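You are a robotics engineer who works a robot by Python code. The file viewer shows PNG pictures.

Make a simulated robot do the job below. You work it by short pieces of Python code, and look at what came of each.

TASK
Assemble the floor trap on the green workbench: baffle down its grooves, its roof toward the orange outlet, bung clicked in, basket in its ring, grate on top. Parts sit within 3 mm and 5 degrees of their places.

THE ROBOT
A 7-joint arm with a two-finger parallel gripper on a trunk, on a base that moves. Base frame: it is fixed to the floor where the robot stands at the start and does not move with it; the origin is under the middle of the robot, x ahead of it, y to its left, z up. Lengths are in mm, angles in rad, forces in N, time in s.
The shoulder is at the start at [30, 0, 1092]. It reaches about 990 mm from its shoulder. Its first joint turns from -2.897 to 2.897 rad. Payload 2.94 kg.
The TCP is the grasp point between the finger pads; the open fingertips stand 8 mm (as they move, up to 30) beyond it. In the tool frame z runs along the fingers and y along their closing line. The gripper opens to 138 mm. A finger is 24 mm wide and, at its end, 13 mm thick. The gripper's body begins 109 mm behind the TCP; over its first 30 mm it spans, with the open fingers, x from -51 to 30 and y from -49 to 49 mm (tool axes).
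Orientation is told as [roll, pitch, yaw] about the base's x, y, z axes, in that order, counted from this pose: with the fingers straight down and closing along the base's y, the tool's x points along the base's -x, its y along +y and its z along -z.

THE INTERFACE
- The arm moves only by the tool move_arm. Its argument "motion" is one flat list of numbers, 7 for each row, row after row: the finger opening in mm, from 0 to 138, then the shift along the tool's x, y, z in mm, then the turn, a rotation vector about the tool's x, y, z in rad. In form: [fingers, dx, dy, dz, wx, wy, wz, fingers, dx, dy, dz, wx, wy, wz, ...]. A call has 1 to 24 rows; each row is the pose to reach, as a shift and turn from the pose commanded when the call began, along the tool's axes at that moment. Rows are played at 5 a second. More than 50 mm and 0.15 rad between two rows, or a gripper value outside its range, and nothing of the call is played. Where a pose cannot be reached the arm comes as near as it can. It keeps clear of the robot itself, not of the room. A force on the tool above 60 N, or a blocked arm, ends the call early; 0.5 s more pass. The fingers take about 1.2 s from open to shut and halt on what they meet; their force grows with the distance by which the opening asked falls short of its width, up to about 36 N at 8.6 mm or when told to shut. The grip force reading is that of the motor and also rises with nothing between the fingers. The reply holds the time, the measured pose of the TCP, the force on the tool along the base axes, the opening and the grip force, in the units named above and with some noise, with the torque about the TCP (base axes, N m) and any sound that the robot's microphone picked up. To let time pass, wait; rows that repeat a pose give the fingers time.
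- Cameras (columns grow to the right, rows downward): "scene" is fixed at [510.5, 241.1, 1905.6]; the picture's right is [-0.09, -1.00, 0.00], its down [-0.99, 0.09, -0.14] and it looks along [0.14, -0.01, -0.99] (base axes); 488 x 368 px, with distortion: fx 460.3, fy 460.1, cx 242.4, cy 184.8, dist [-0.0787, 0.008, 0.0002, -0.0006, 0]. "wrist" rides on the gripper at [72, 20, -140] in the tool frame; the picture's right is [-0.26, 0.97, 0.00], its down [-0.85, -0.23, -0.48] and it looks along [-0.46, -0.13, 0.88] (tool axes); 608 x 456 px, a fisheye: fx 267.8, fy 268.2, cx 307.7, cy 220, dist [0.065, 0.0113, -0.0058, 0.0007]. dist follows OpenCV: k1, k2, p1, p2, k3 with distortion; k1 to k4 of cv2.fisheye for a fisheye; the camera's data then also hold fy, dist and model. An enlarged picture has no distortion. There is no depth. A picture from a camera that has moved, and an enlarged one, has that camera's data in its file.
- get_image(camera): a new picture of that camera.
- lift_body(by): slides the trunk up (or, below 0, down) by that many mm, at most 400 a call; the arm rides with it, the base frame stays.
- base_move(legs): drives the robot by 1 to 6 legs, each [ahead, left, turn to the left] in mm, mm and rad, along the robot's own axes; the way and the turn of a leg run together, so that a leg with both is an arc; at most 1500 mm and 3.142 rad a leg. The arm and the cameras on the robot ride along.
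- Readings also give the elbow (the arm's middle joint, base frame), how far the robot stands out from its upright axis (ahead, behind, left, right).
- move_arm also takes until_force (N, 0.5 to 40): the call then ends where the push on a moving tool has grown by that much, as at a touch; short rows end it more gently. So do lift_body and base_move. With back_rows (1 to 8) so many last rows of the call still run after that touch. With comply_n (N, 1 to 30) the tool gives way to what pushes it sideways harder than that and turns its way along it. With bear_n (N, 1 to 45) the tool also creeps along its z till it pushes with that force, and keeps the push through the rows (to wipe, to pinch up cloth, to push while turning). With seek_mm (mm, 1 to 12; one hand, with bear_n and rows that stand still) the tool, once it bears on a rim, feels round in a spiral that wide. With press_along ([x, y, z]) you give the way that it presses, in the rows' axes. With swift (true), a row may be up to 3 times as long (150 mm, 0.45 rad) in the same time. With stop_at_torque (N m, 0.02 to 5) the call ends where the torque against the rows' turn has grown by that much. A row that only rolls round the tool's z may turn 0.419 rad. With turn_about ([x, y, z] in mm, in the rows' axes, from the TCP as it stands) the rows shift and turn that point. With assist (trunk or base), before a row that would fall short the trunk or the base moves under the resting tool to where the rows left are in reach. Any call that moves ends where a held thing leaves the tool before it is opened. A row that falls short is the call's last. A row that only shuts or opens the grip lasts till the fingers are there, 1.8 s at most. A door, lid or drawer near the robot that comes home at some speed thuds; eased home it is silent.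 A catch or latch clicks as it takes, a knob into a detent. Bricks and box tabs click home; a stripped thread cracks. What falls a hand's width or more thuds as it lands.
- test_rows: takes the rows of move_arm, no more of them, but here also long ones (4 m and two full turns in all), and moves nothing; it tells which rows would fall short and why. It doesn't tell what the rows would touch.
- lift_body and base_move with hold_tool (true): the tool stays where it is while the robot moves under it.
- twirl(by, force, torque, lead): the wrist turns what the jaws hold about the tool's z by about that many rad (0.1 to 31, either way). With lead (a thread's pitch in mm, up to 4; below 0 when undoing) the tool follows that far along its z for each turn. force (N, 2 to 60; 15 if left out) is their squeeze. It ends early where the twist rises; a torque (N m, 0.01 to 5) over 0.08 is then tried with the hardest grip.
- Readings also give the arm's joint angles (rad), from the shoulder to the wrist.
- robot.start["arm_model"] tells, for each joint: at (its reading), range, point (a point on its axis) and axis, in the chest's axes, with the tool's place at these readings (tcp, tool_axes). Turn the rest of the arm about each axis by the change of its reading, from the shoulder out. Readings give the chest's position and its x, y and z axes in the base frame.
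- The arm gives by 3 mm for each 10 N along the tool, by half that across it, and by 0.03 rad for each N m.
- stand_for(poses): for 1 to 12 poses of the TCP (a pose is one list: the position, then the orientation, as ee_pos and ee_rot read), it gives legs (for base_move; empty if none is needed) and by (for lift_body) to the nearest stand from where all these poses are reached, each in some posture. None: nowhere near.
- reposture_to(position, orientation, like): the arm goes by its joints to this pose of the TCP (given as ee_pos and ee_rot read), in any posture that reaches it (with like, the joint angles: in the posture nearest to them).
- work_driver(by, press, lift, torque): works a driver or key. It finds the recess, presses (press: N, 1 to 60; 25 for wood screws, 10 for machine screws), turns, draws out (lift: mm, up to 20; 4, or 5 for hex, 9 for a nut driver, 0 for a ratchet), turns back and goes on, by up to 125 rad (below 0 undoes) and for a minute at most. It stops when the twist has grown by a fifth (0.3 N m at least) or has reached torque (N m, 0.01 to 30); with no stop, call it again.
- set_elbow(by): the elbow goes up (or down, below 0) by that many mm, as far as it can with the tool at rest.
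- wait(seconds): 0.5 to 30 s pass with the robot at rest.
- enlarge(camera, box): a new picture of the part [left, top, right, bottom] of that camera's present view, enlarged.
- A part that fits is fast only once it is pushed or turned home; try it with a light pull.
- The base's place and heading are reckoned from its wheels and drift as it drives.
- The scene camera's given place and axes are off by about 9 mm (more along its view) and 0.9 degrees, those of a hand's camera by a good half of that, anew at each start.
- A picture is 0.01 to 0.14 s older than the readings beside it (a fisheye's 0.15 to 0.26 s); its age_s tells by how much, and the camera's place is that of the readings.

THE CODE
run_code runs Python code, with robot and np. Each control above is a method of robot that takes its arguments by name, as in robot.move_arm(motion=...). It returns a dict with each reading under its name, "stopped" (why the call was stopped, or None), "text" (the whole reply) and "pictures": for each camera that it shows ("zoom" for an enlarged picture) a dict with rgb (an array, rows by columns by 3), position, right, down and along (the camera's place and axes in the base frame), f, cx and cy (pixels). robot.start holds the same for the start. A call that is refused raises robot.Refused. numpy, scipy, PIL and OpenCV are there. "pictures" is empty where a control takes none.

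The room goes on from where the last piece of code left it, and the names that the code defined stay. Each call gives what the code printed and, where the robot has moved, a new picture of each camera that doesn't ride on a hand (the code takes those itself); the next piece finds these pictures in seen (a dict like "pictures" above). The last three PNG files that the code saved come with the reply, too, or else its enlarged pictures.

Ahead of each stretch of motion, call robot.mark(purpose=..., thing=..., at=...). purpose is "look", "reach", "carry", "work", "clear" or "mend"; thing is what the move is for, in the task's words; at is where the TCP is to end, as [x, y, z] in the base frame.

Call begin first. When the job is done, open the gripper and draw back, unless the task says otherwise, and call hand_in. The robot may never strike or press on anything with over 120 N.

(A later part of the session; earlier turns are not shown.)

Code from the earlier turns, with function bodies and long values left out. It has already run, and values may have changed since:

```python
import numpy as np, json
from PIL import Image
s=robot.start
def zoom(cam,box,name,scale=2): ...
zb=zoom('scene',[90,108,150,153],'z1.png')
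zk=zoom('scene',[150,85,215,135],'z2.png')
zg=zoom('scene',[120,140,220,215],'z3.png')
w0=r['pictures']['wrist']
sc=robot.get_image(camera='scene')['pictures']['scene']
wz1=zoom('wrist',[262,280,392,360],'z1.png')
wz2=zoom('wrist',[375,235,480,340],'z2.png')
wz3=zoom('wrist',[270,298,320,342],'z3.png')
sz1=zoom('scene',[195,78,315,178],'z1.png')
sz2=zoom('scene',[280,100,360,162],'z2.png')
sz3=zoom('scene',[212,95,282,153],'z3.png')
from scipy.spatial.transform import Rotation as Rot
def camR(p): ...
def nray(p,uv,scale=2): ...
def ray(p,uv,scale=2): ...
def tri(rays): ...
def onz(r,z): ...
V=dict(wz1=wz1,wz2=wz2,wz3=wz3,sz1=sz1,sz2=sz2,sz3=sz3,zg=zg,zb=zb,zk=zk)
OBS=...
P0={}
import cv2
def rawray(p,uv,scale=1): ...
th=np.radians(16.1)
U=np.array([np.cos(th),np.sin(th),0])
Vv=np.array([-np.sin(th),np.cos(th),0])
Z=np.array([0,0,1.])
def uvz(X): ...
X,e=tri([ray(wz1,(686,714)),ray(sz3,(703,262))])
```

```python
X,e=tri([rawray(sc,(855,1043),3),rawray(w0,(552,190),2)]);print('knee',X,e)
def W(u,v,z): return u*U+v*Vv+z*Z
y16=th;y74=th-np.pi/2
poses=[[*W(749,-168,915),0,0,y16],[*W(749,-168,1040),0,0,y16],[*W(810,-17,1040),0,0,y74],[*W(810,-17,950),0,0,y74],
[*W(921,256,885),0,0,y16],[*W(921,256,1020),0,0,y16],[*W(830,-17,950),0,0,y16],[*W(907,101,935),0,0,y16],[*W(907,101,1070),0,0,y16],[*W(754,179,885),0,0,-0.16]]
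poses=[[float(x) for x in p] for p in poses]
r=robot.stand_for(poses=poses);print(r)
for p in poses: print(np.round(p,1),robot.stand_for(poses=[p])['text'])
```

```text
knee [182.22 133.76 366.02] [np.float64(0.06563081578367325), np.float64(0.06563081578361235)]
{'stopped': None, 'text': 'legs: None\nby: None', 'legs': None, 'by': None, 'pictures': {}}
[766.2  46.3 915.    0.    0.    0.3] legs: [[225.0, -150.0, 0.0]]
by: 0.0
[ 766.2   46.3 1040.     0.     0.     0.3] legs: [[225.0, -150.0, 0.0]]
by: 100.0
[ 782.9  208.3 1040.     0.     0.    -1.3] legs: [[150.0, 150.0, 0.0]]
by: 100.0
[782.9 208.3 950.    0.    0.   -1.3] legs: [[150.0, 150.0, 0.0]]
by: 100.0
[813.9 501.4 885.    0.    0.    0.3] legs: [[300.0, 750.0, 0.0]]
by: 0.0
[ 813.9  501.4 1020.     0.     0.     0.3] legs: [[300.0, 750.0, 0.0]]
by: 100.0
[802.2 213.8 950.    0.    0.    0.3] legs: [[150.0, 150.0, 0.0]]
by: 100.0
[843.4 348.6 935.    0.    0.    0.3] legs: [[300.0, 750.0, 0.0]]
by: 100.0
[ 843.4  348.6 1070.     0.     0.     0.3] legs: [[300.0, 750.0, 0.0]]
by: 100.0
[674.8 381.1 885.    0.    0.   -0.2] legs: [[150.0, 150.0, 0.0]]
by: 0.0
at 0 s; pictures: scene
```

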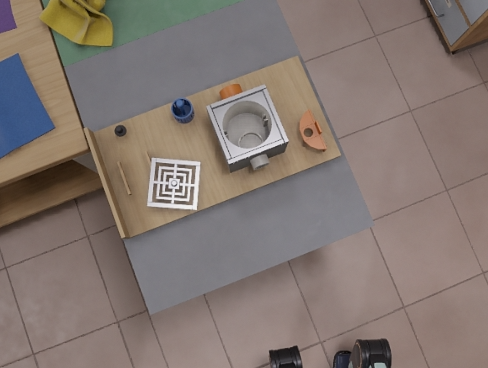

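```python
T=W(188,150,0);phi=th
M=np.array([[np.sin(phi)/phi,-(1-np.cos(phi))/phi],[(1-np.cos(phi))/phi,np.sin(phi)/phi]])
al=np.linalg.solve(M,T[:2]);print(T,al)
end=T+Rot.from_euler('z',phi).apply([263.3,239.9,1246.1])
robot.mark(purpose='reach',thing='baffle',at=[float(x) for x in end])
r=robot.base_move(legs=[[float(al[0]),float(al[1]),float(phi)]])
print(r['text']);last=r
w1=robot.get_image(camera='wrist');print(w1['text']);w1=w1['pictures']['wrist']
Image.fromarray(w1['rgb']).resize((1216,912),Image.BICUBIC).save('w0.png')
```

```text
[139.03 196.25   0.  ] [165.69 175.43]
clock: 2.4
ee_pos: [325.0, 497.2, 1245.7]
ee_rot: [-0.008, 0.011, 0.263]
ft_force: [1.3, 0.5, -0.6]
ft_torque: [-0.01, 0.02, 0.02]
finger_gap: 138.1
grip_force: 0.0
joint angles: [-0.962, -0.119, -0.145, 1.602, -0.012, 1.669, 0.836]
elbow: [167.9, 191.4, 1452.4]
trunk travel left (down, up): [-312.0, 141.0]
robot x, y, heading: [136.5, 196.3, 0.284]
stands out: [316.0, 283.0, 333.0, 283.0]
chest position: [138.3, 193.7, 1092.3]
chest axes: [[0.9604, 0.2787, -0.0001], [-0.2787, 0.9604, -0.0001], [0.0001, 0.0001, 1.0]]
taken
at 2 s; pictures: scene, w0.png
```

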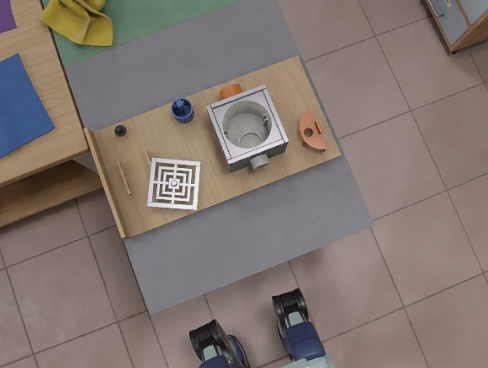

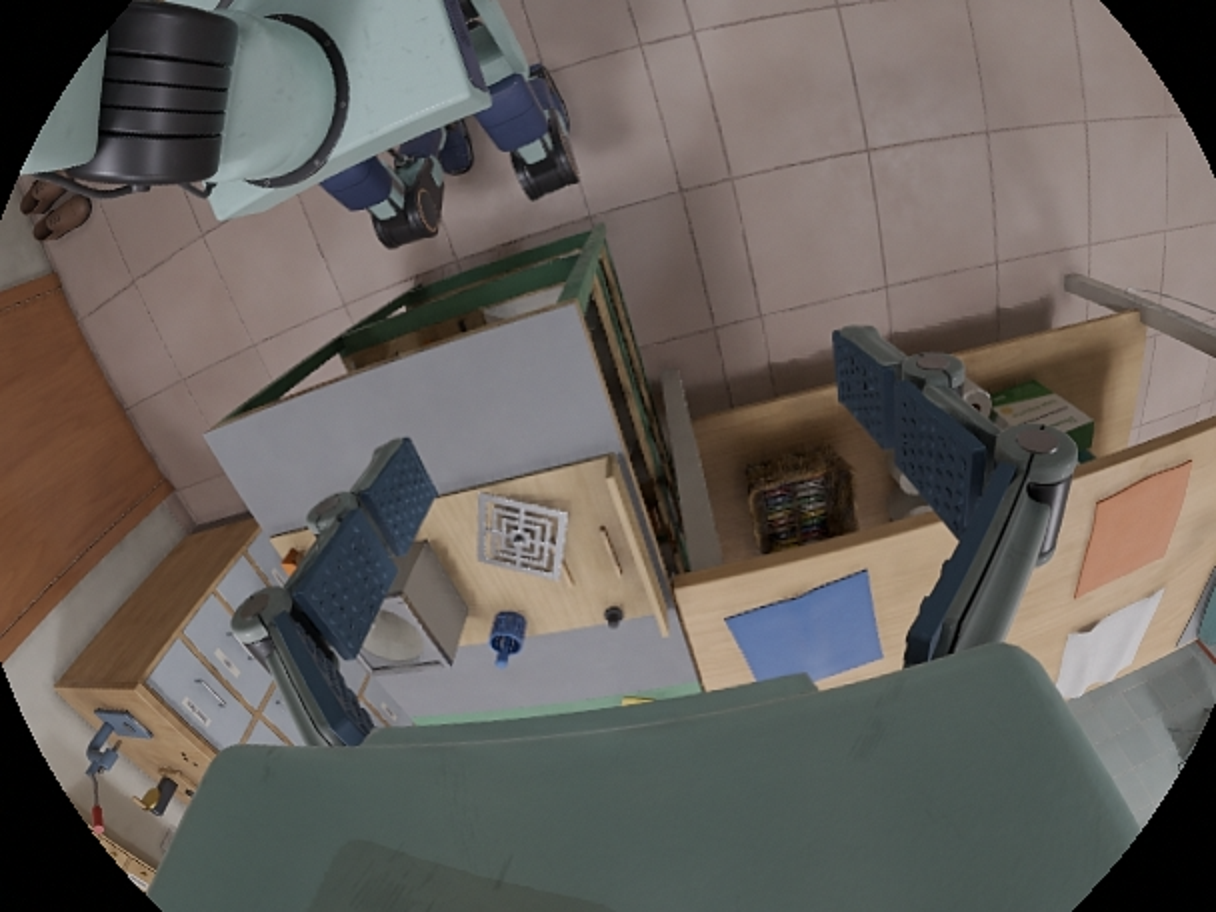

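```python
V['a1']=zoom('wrist',[225,230,335,340],'z1.png')
V['a2']=zoom('wrist',[170,260,270,345],'z2.png')
for i in range(4):
    r=robot.get_image(camera='wrist');p=r['pictures']['wrist'];print(r.keys(),p['position'],np.round(p['along']*1000,1))
R0=np.diag([-1.,1,-1])
def Rof(rpy): return Rot.from_euler('xyz',rpy).as_matrix()@R0
def rpyof(R): return Rot.from_matrix(R@R0.T).as_euler('xyz')
Rs=Rof(s['ee_rot'])
print(Rs.T@(w0['position']-np.array(s['ee_pos'])),(Rs.T@camR(w0)).T*1000)
Rs=Rof(last['ee_rot'])
print(Rs.T@(w1['position']-np.array(last['ee_pos'])),(Rs.T@camR(w1)).T*1000)
am=s['arm_model'];Ra=np.array(am['tool_axes']).T
print((Ra.T@camR(w0)).T*1000)
def Rtool(yaw,lean=0,roll=0):
    # lean>0: fingers point forward (wrist nearer the robot)
    return Rof([roll,-lean,yaw])
def row(p,R,g,cur=None):
    pc,Rc=cur if cur else (np.array(last['ee_pos']),Rof(last['ee_rot']))
    return [float(g),*map(float,Rc.T@(p-pc)),*map(float,Rot.from_matrix(Rc.T@R).as_rotvec())]
L=np.radians(8)
plan=[(W(749,-168,1000),Rtool(y16)),(W(749,-168,915),Rtool(y16)),(W(749,-168,1040),Rtool(y16)),(W(810,-17,1040),Rtool(y74)),(W(810,-17,950),Rtool(y74)),(W(810,-17,1020),Rtool(y74)),
(W(921,256,960),Rtool(y16,L)),(W(921,256,885),Rtool(y16,L)),(W(900,220,1020),Rtool(y16,L)),(W(832,-17,1020),Rtool(y16,L)),(W(907,101,940),Rtool(y16,L)),(W(890,101,1070),Rtool(y16,L))]
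print(robot.test_rows(motion=sum([row(p,R,40) for p,R in plan],[]))['text'])
plan2=plan[:6]+[(p,Rtool(y16)) for p,R in plan[6:]]
print(robot.test_rows(motion=sum([row(p,R,40) for p,R in plan2],[]))['text'])
```

```text
z1.png 5.06 times; it has an f, cx and cy of its own (608, 608, 3) 1355.0 457.9 -50.8
z2.png 5.06 times; it has an f, cx and cy of its own (608, 608, 3) 1356.3 800.9 -161.5
dict_keys(['stopped', 'text', 'taken', 'pictures']) [ 251.1  499.7 1387.1] [ 468.7   -8.6 -883.3]
dict_keys(['stopped', 'text', 'taken', 'pictures']) [ 251.1  499.7 1387.1] [ 468.7   -8.6 -883.3]
dict_keys(['stopped', 'text', 'taken', 'pictures']) [ 251.1  499.7 1387.1] [ 468.7   -8.6 -883.3]
dict_keys(['stopped', 'text', 'taken', 'pictures']) [ 251.1  499.7 1387.1] [ 468.7   -8.6 -883.3]
[  71.79   19.71 -139.37] [[-261.38  965.23    2.8 ]
 [-849.62 -228.69 -475.23]
 [-458.07 -126.59  879.86]]
[  72.26   20.5  -140.78] [[-260.63  965.44   -1.18]
 [-848.79 -229.72 -476.23]
 [-460.04 -123.12  879.32]]
[[-261.68  965.14    0.48]
 [-849.11 -229.98 -475.66]
 [-458.92 -124.9   879.61]]
every row is in reach
would fall short: row 7, 8, 12 (row 7: the arm is stretched; short by 27.0 mm and 0.14 rad; the last pose is in reach with the trunk moved by 50.0 mm; with assist the robot looks for a place from which the rows are in reach)
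at 2 s; pictures: scene, z1.png, z2.png
```

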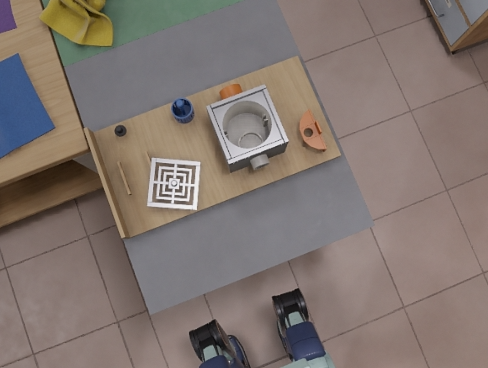

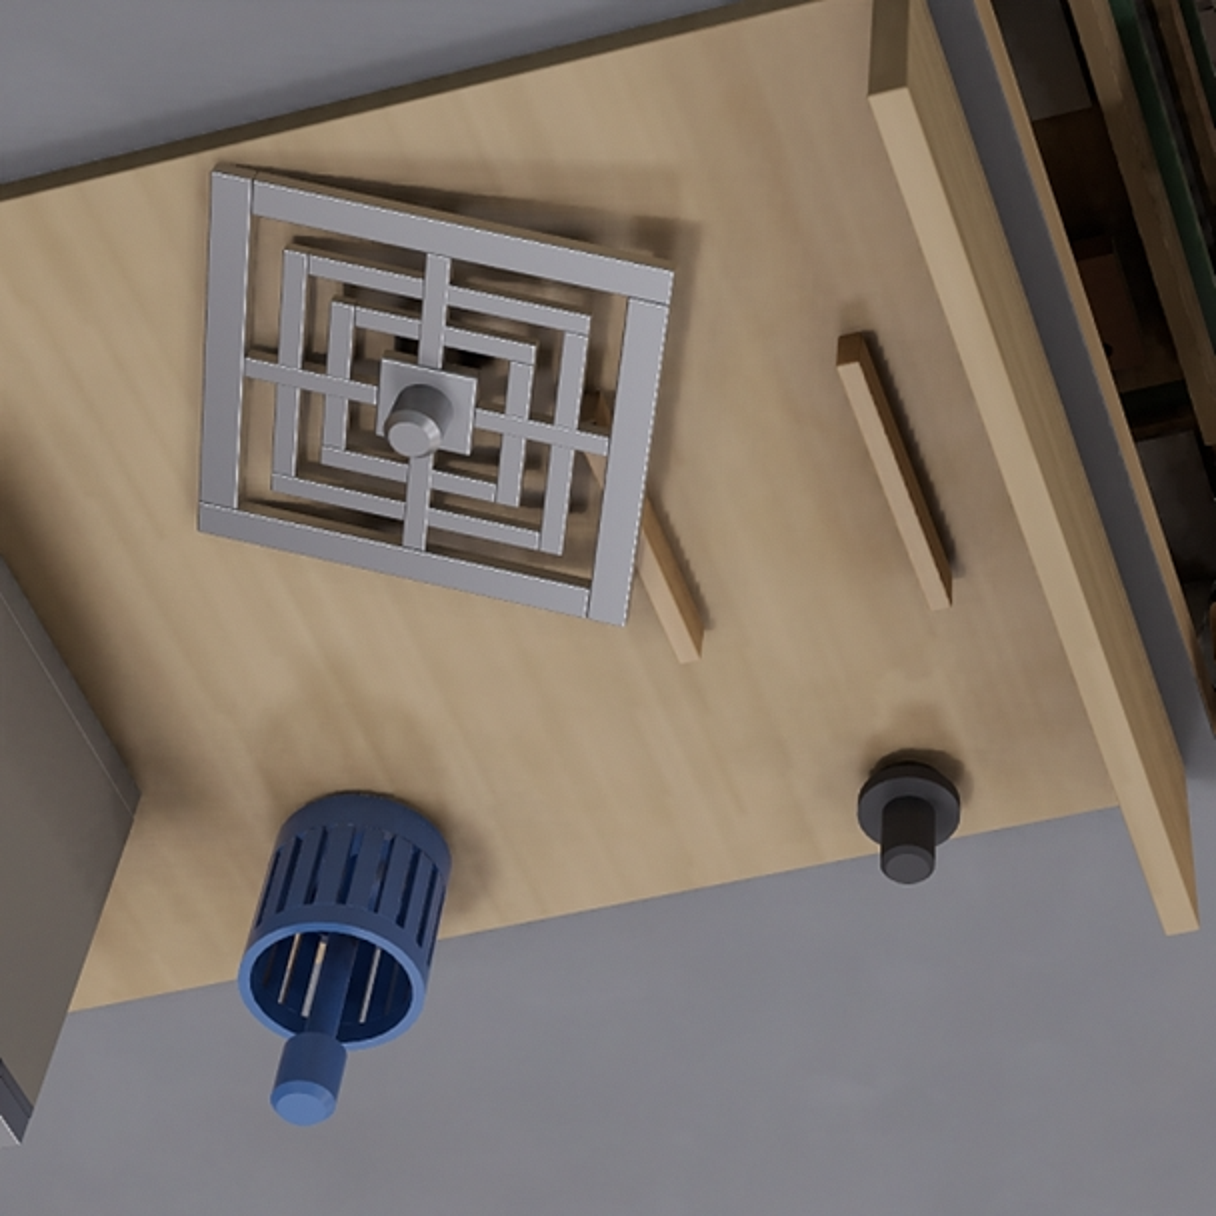

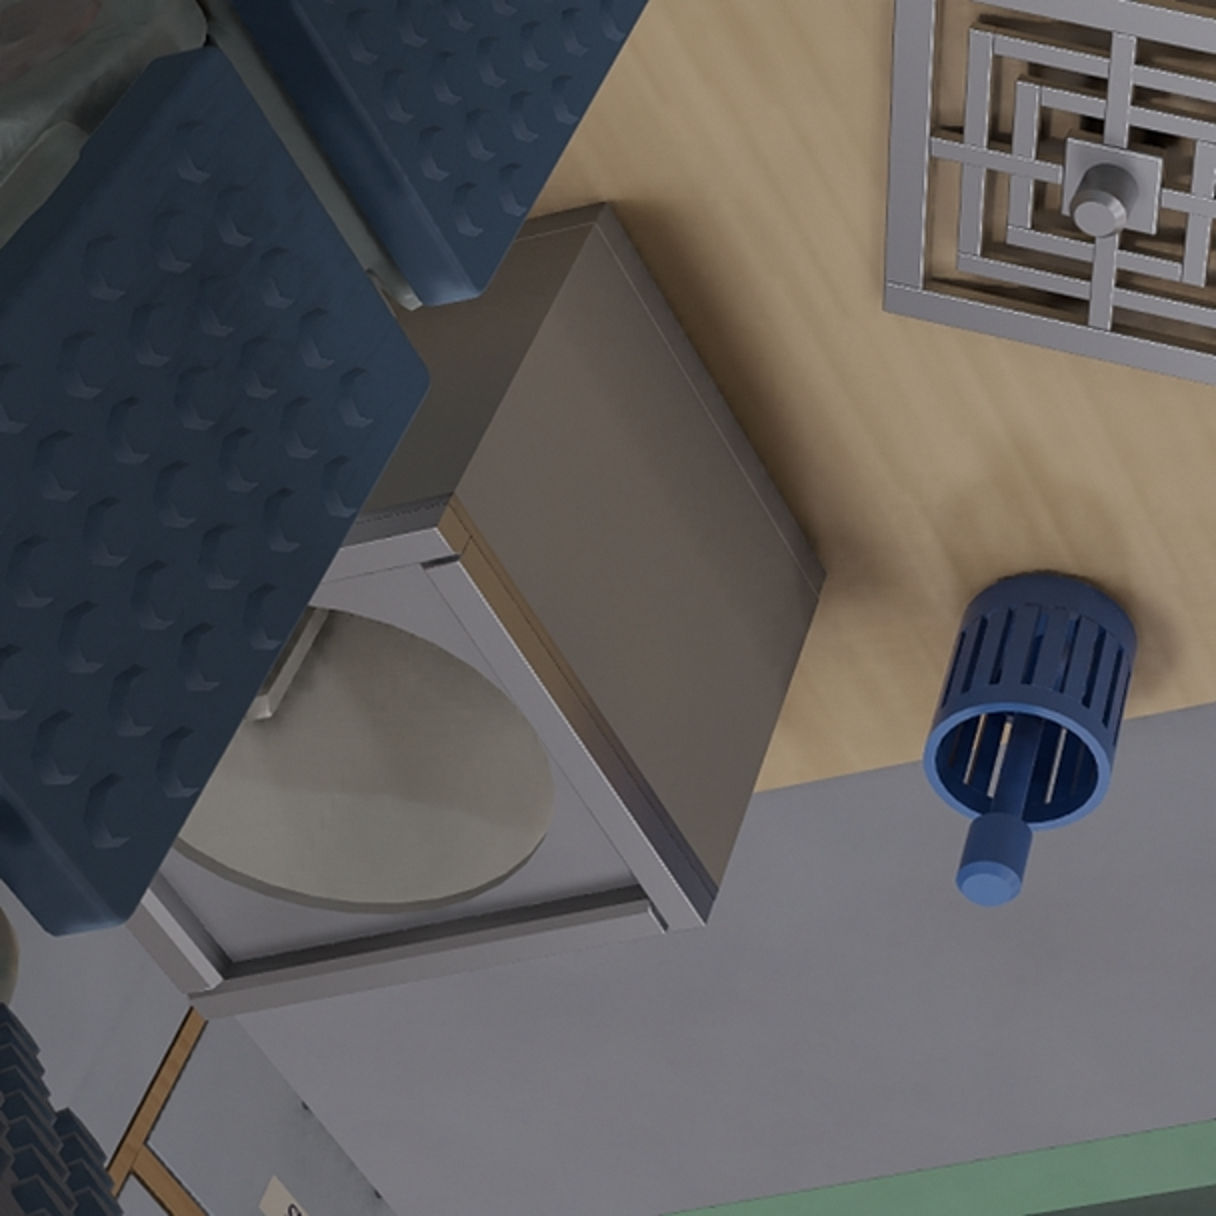

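```python
from scipy.spatial.transform import Slerp
_r=np.array([-0.26168,0.96515,0]);_a=np.array([-0.45909,-0.12447,0.87962]);_r/=np.linalg.norm(_r);_a-=_r*(_a@_r);_a/=np.linalg.norm(_a)
RTC=np.array([_r,np.cross(_a,_r),_a]).T; PTC=np.array([72.0,19.6,-140.0])
def toolpose(p):
    R=camR(p)@RTC.T; return np.array(p['position'])-R@PTC,R
def now():
    return toolpose(robot.get_image(camera='wrist')['pictures']['wrist'])
def show():
    p,R=now();print('TCP uvz',uvz(p),'rpy deg',np.degrees(rpyof(R)),'gap',last['finger_gap'],'grip',last['grip_force'],'F uvz',uvz(np.array(last['ft_force'])),'T',uvz(np.array(last['ft_torque'])),'stopped',last['stopped'])
G=[138.0]
def plan_rows(wps,vmax=45,wmax=0.135,acc=18,blend=25,cur=None):
    """wps: list of (p,R,g); rounded corners, eased ends"""
    cur=cur or now()
    ps=[cur[0]]+[w[0] for w in wps];Rs=[cur[1]]+[w[1] for w in wps];gs=[G[0]]+[w[2] for w in wps]
    d=[max(np.linalg.norm(ps[i+1]-ps[i]),Rot.from_matrix(Rs[i].T@Rs[i+1]).magnitude()*vmax/wmax,1e-3) for i in range(len(wps))]
    S=np.r_[0,np.cumsum(d)];sl=Slerp(S,Rot.from_matrix(np.array(Rs)));ps=np.array(ps)
    n=1
    while True:
        st=np.array([min(vmax,acc*(i+0.7),acc*(n-i-0.5)) for i in range(n)])
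        if st.sum()>=S[-1]:break
        n+=1
    ss=np.minimum(np.cumsum(st)*S[-1]/st.sum(),S[-1])
    lin=lambda t:np.array([np.interp(t,S,ps[:,k]) for k in range(3)])
    rows=[]
    for t in ss:
        b=min(blend,t,S[-1]-t) if len(wps)>1 else 0
        p=np.mean([lin(x) for x in np.linspace(t-b,t+b,9)],0)
        rows.append(row(p,sl(t).as_matrix(),np.interp(t,S,gs),cur))
    return rows
def go(wps,vmax=45,wmax=0.135,acc=18,blend=25,hold=0,cur=None,**kw):
    global last
    rows=plan_rows(wps,vmax,wmax,acc,blend,cur);rows+= [rows[-1]]*hold
    assert len(rows)<=24,len(rows)
    last=robot.move_arm(motion=sum(rows,[]),**kw);G[0]=wps[-1][2]
    print(len(rows),'rows; clock',last['clock']);show();return last
def mark(pur,thing,p): robot.mark(purpose=pur,thing=thing,at=[float(x) for x in p])
def wshot(name='w0.png'):
    p=robot.get_image(camera='wrist')['pictures']['wrist']
    Image.fromarray(p['rgb']).resize((1216,912),Image.BICUBIC).save(name);return p
for k,o in {'g1':(213,171),'g2':(673,272),'g3':(625,626),'g4':(198,529),'gk':(409,437),'bung':(908,867),'bask':(302,1108)}.items():
    OBS[k].append(('a1',*o));X,e=tri([ray(V[v],(a,b)) for v,a,b in OBS[k]]);print(k,uvz(X),np.round(e,1))
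mark('reach','baffle',W(749,-168,985))
go([(W(665,-10,1075),Rtool(y16),125)])
w2=wshot()
```

```text
g1 [675.73 152.46 857.96] [1.7 4.  4.6]
g2 [723.17 252.11 872.31] [1.7 4.4 5.1]
g3 [824.97 204.89 870.25] [1.7 4.  5.1]
g4 [777.29 104.86 855.82] [2.  4.  5.1]
gk [749.52 177.12 876.11] [1.9 4.4 5.3]
bung [916.06 253.24 879.32] [1.8 4.1 5.2]
bask [902.2   99.49 931.17] [1.7 4.2 5.2]
14 rows; clock 5.5
TCP uvz [ 665.41   -9.76 1073.14] rpy deg [ 0.16  0.25 16.02] gap 123.9 grip 0.0 F uvz [ 0.52 -0.36  0.4 ] T [-0.02 -0.05 -0.02] stopped None
at 6 s; pictures: scene, w0.png
```

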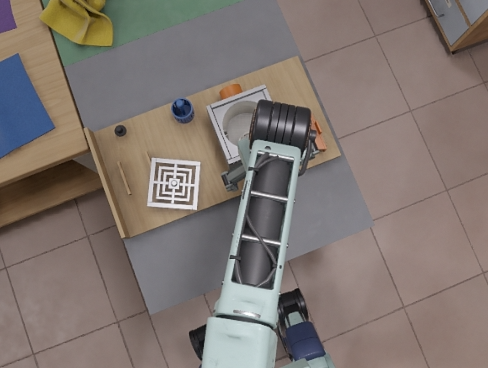

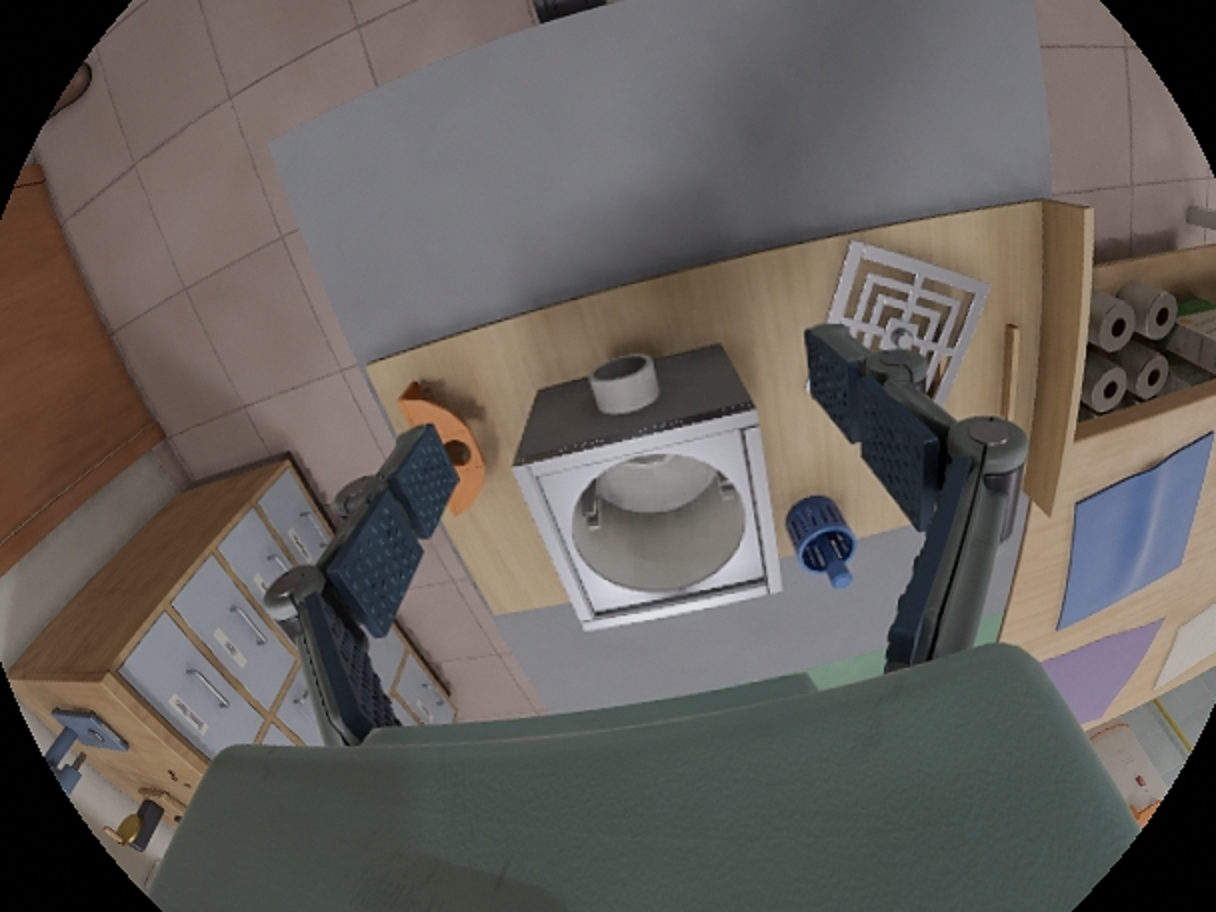

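```python
V['b1']=zoom('wrist',[248,165,398,320],'z1.png')
V['b2']=zoom('wrist',[283,215,378,300],'z2.png')
V['b3']=zoom('wrist',[175,170,265,262],'z3.png')
for k in ['b1','b2','b3']: print(V[k]['position'],V[k]['along']*1000,V[k]['age_s'])
print(w2['position'],last['text'])
```

```text
z1.png 3.70 times; it has an f, cx and cy of its own (608, 608, 3) 990.1 240.9 211.7
z2.png 6.15 times; it has an f, cx and cy of its own (608, 608, 3) 1647.8 155.7 62.9
z3.png 6.05 times; it has an f, cx and cy of its own (608, 608, 3) 1620.1 867.7 330.5
[ 568.1  173.9 1213.5] [ 471.3    8.4 -882. ] 0.242
[ 568.1  173.9 1213.5] [ 471.3    8.4 -882. ] 0.242
[ 568.1  173.9 1213.5] [ 471.3    8.4 -882. ] 0.242
[ 568.1  173.9 1213.5] clock: 5.5
ee_pos: [643.2, 176.0, 1073.5]
ee_rot: [0.003, 0.002, 0.281]
ft_force: [0.6, -0.2, 0.4]
ft_torque: [-0.01, -0.05, -0.02]
finger_gap: 123.9
grip_force: 0.0
joint angles: [-0.267, 0.374, -0.789, 1.616, 0.276, 1.271, -0.567]
elbow: [312.2, 260.8, 1419.2]
joints allow a turn about the tool's z of: [4.189, -2.618]
trunk travel left (down, up): [-312.0, 141.0]
robot x, y, heading: [136.7, 196.7, 0.284]
stands out: [530.0, 283.0, 283.0, 283.0]
chest position: [138.4, 194.0, 1092.2]
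chest axes: [[0.9603, 0.2789, 0.0], [-0.2789, 0.9603, -0.0001], [-0.0001, 0.0, 1.0]]
at 6 s; pictures: z1.png, z2.png, z3.png
```

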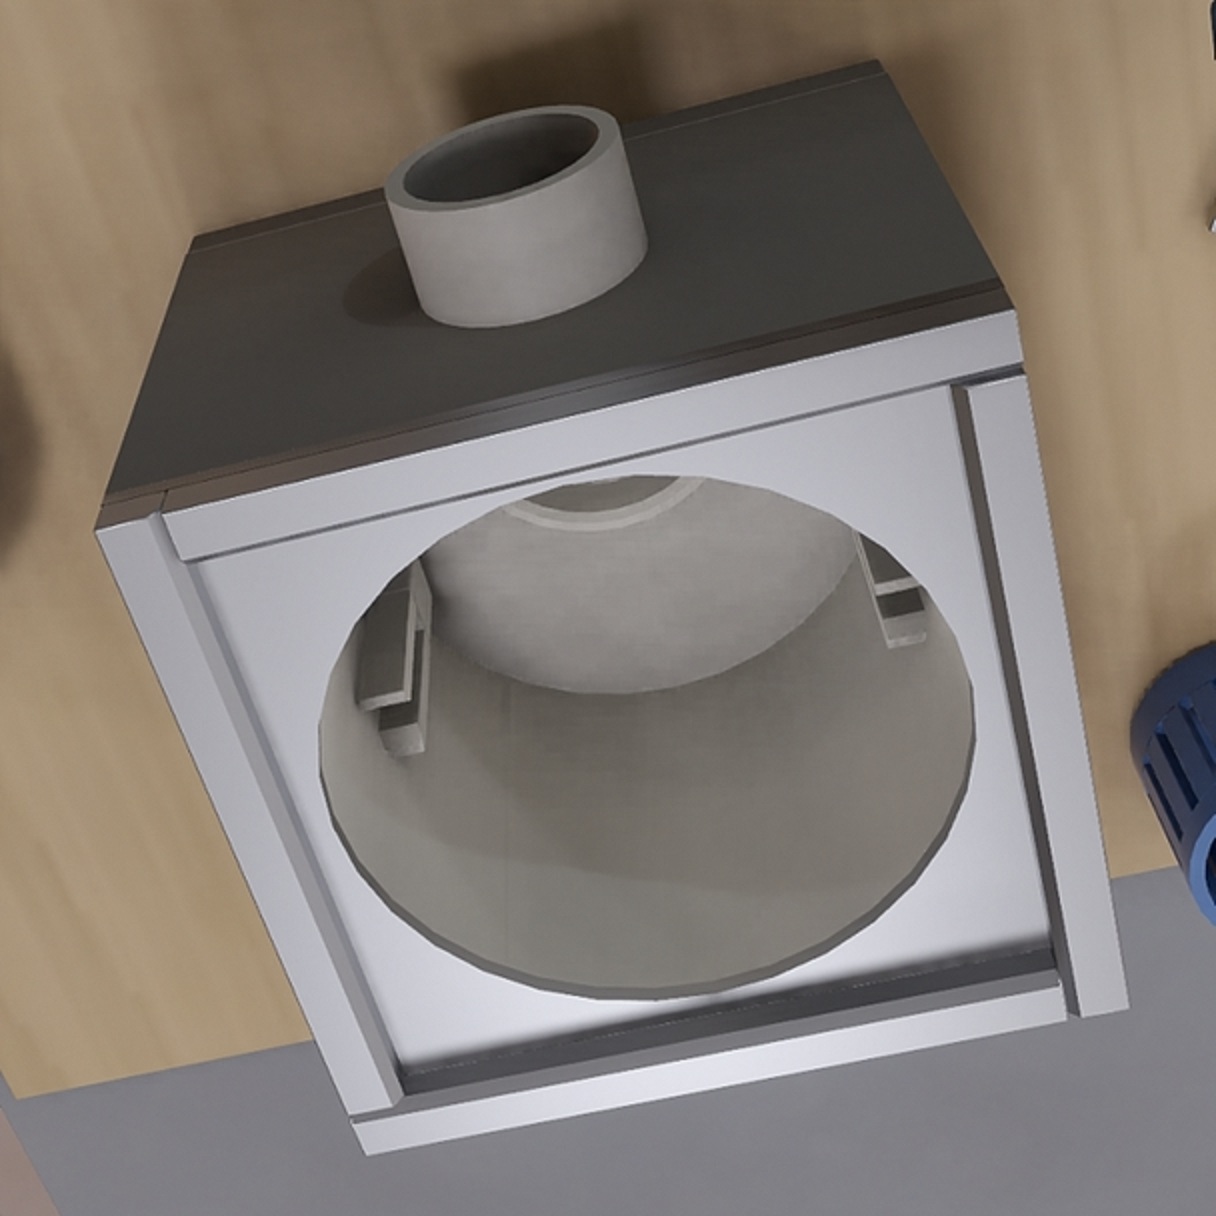

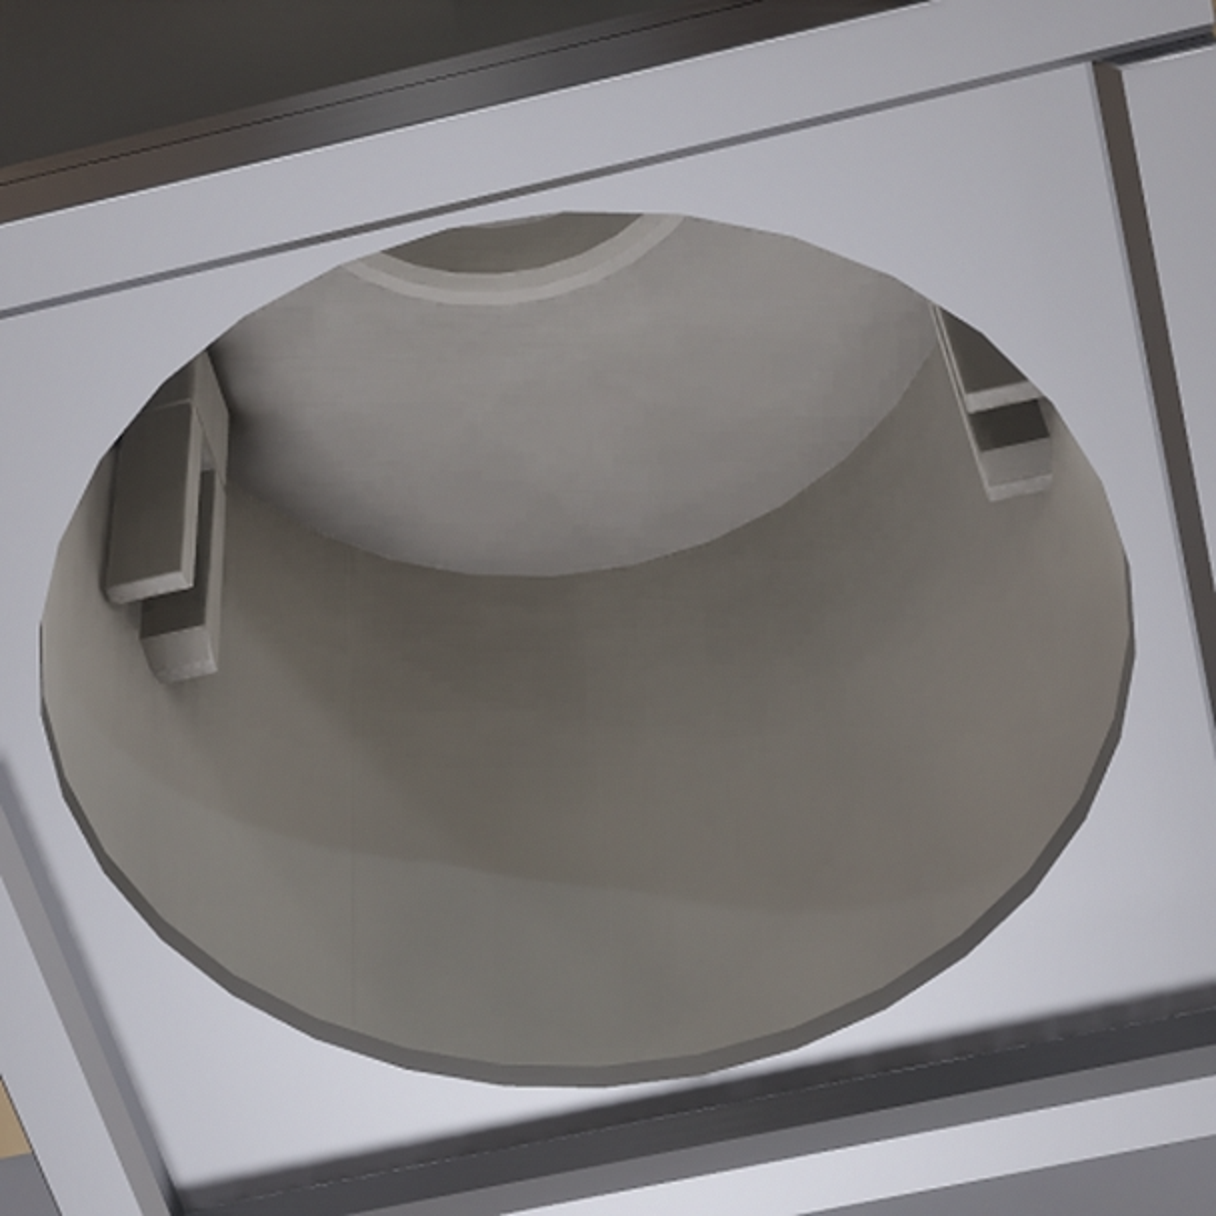

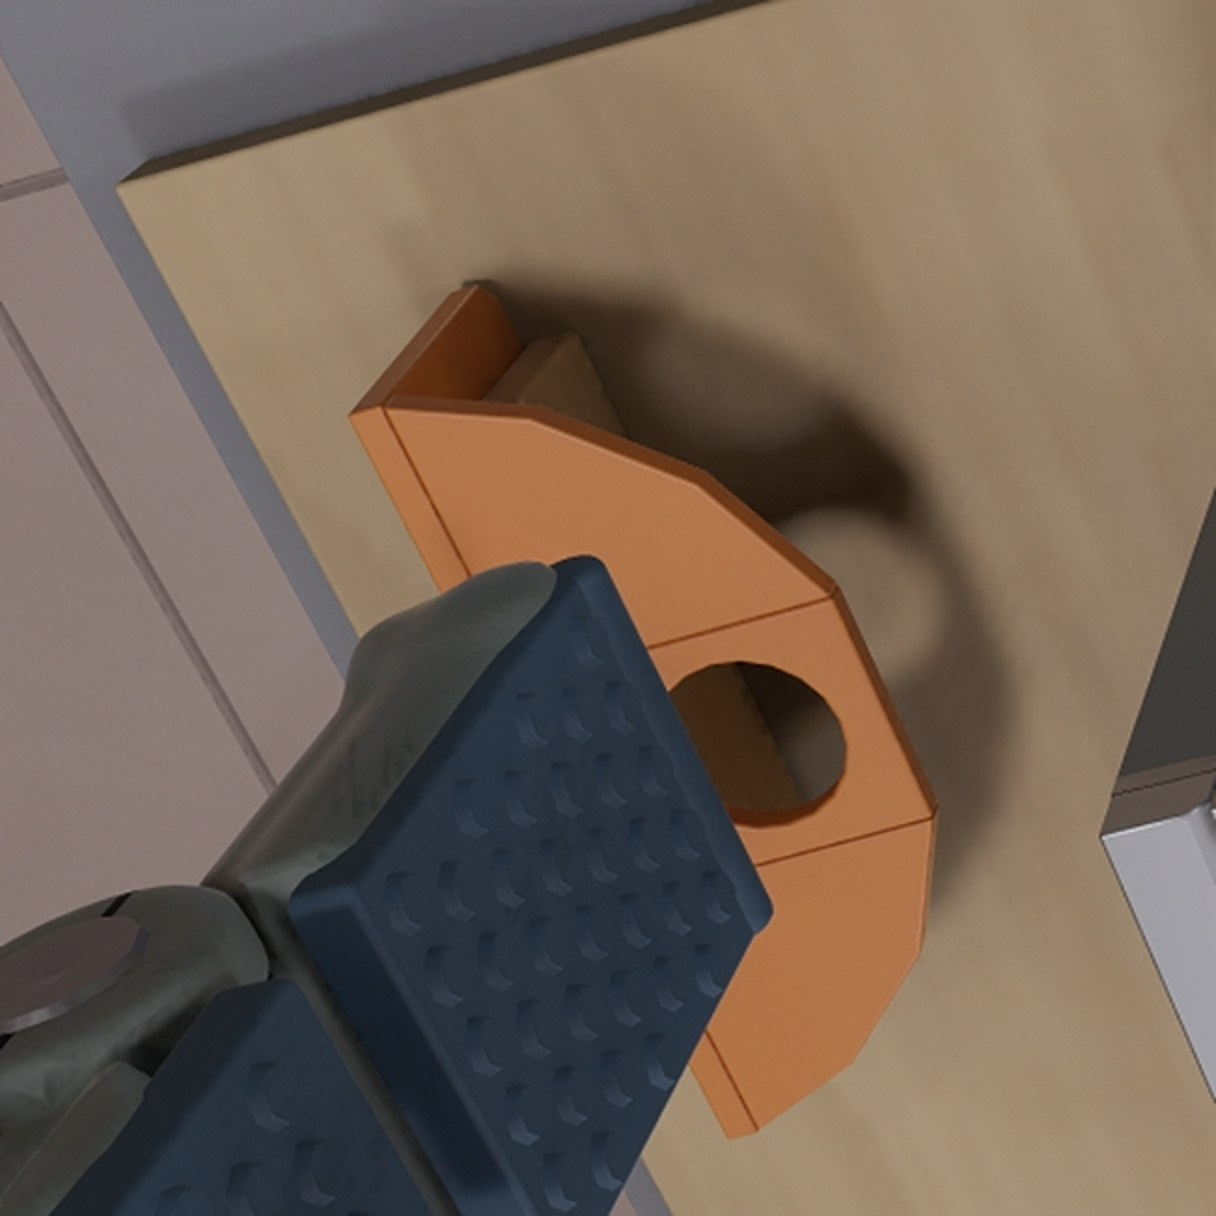

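```python
V['b4']=zoom('wrist',[405,95,530,215],'z1.png')
V['b5']=zoom('wrist',[375,235,445,305],'z2.png')
V['sb']=zoom('scene',[200,90,335,200],'z3.png')
for k in ['b4','b5']: print(V[k]['position'],V[k]['along']*1000,V[k]['age_s'])
```

```text
z1.png 3.14 times; it has an f, cx and cy of its own (608, 608, 3) 840.9 -316.9 571.7
z2.png 7.27 times; it has an f, cx and cy of its own (608, 608, 3) 1947.4 -498.5 -93.6
z3.png 3.36 times; it has an f, cx and cy of its own (372, 488, 3) 1547.6 158.7 320.9
[ 568.1  173.9 1213.5] [ 471.3    8.4 -882. ] 0.242
[ 568.1  173.9 1213.5] [ 471.3    8.4 -882. ] 0.242
at 6 s; pictures: z1.png, z2.png, z3.png
```

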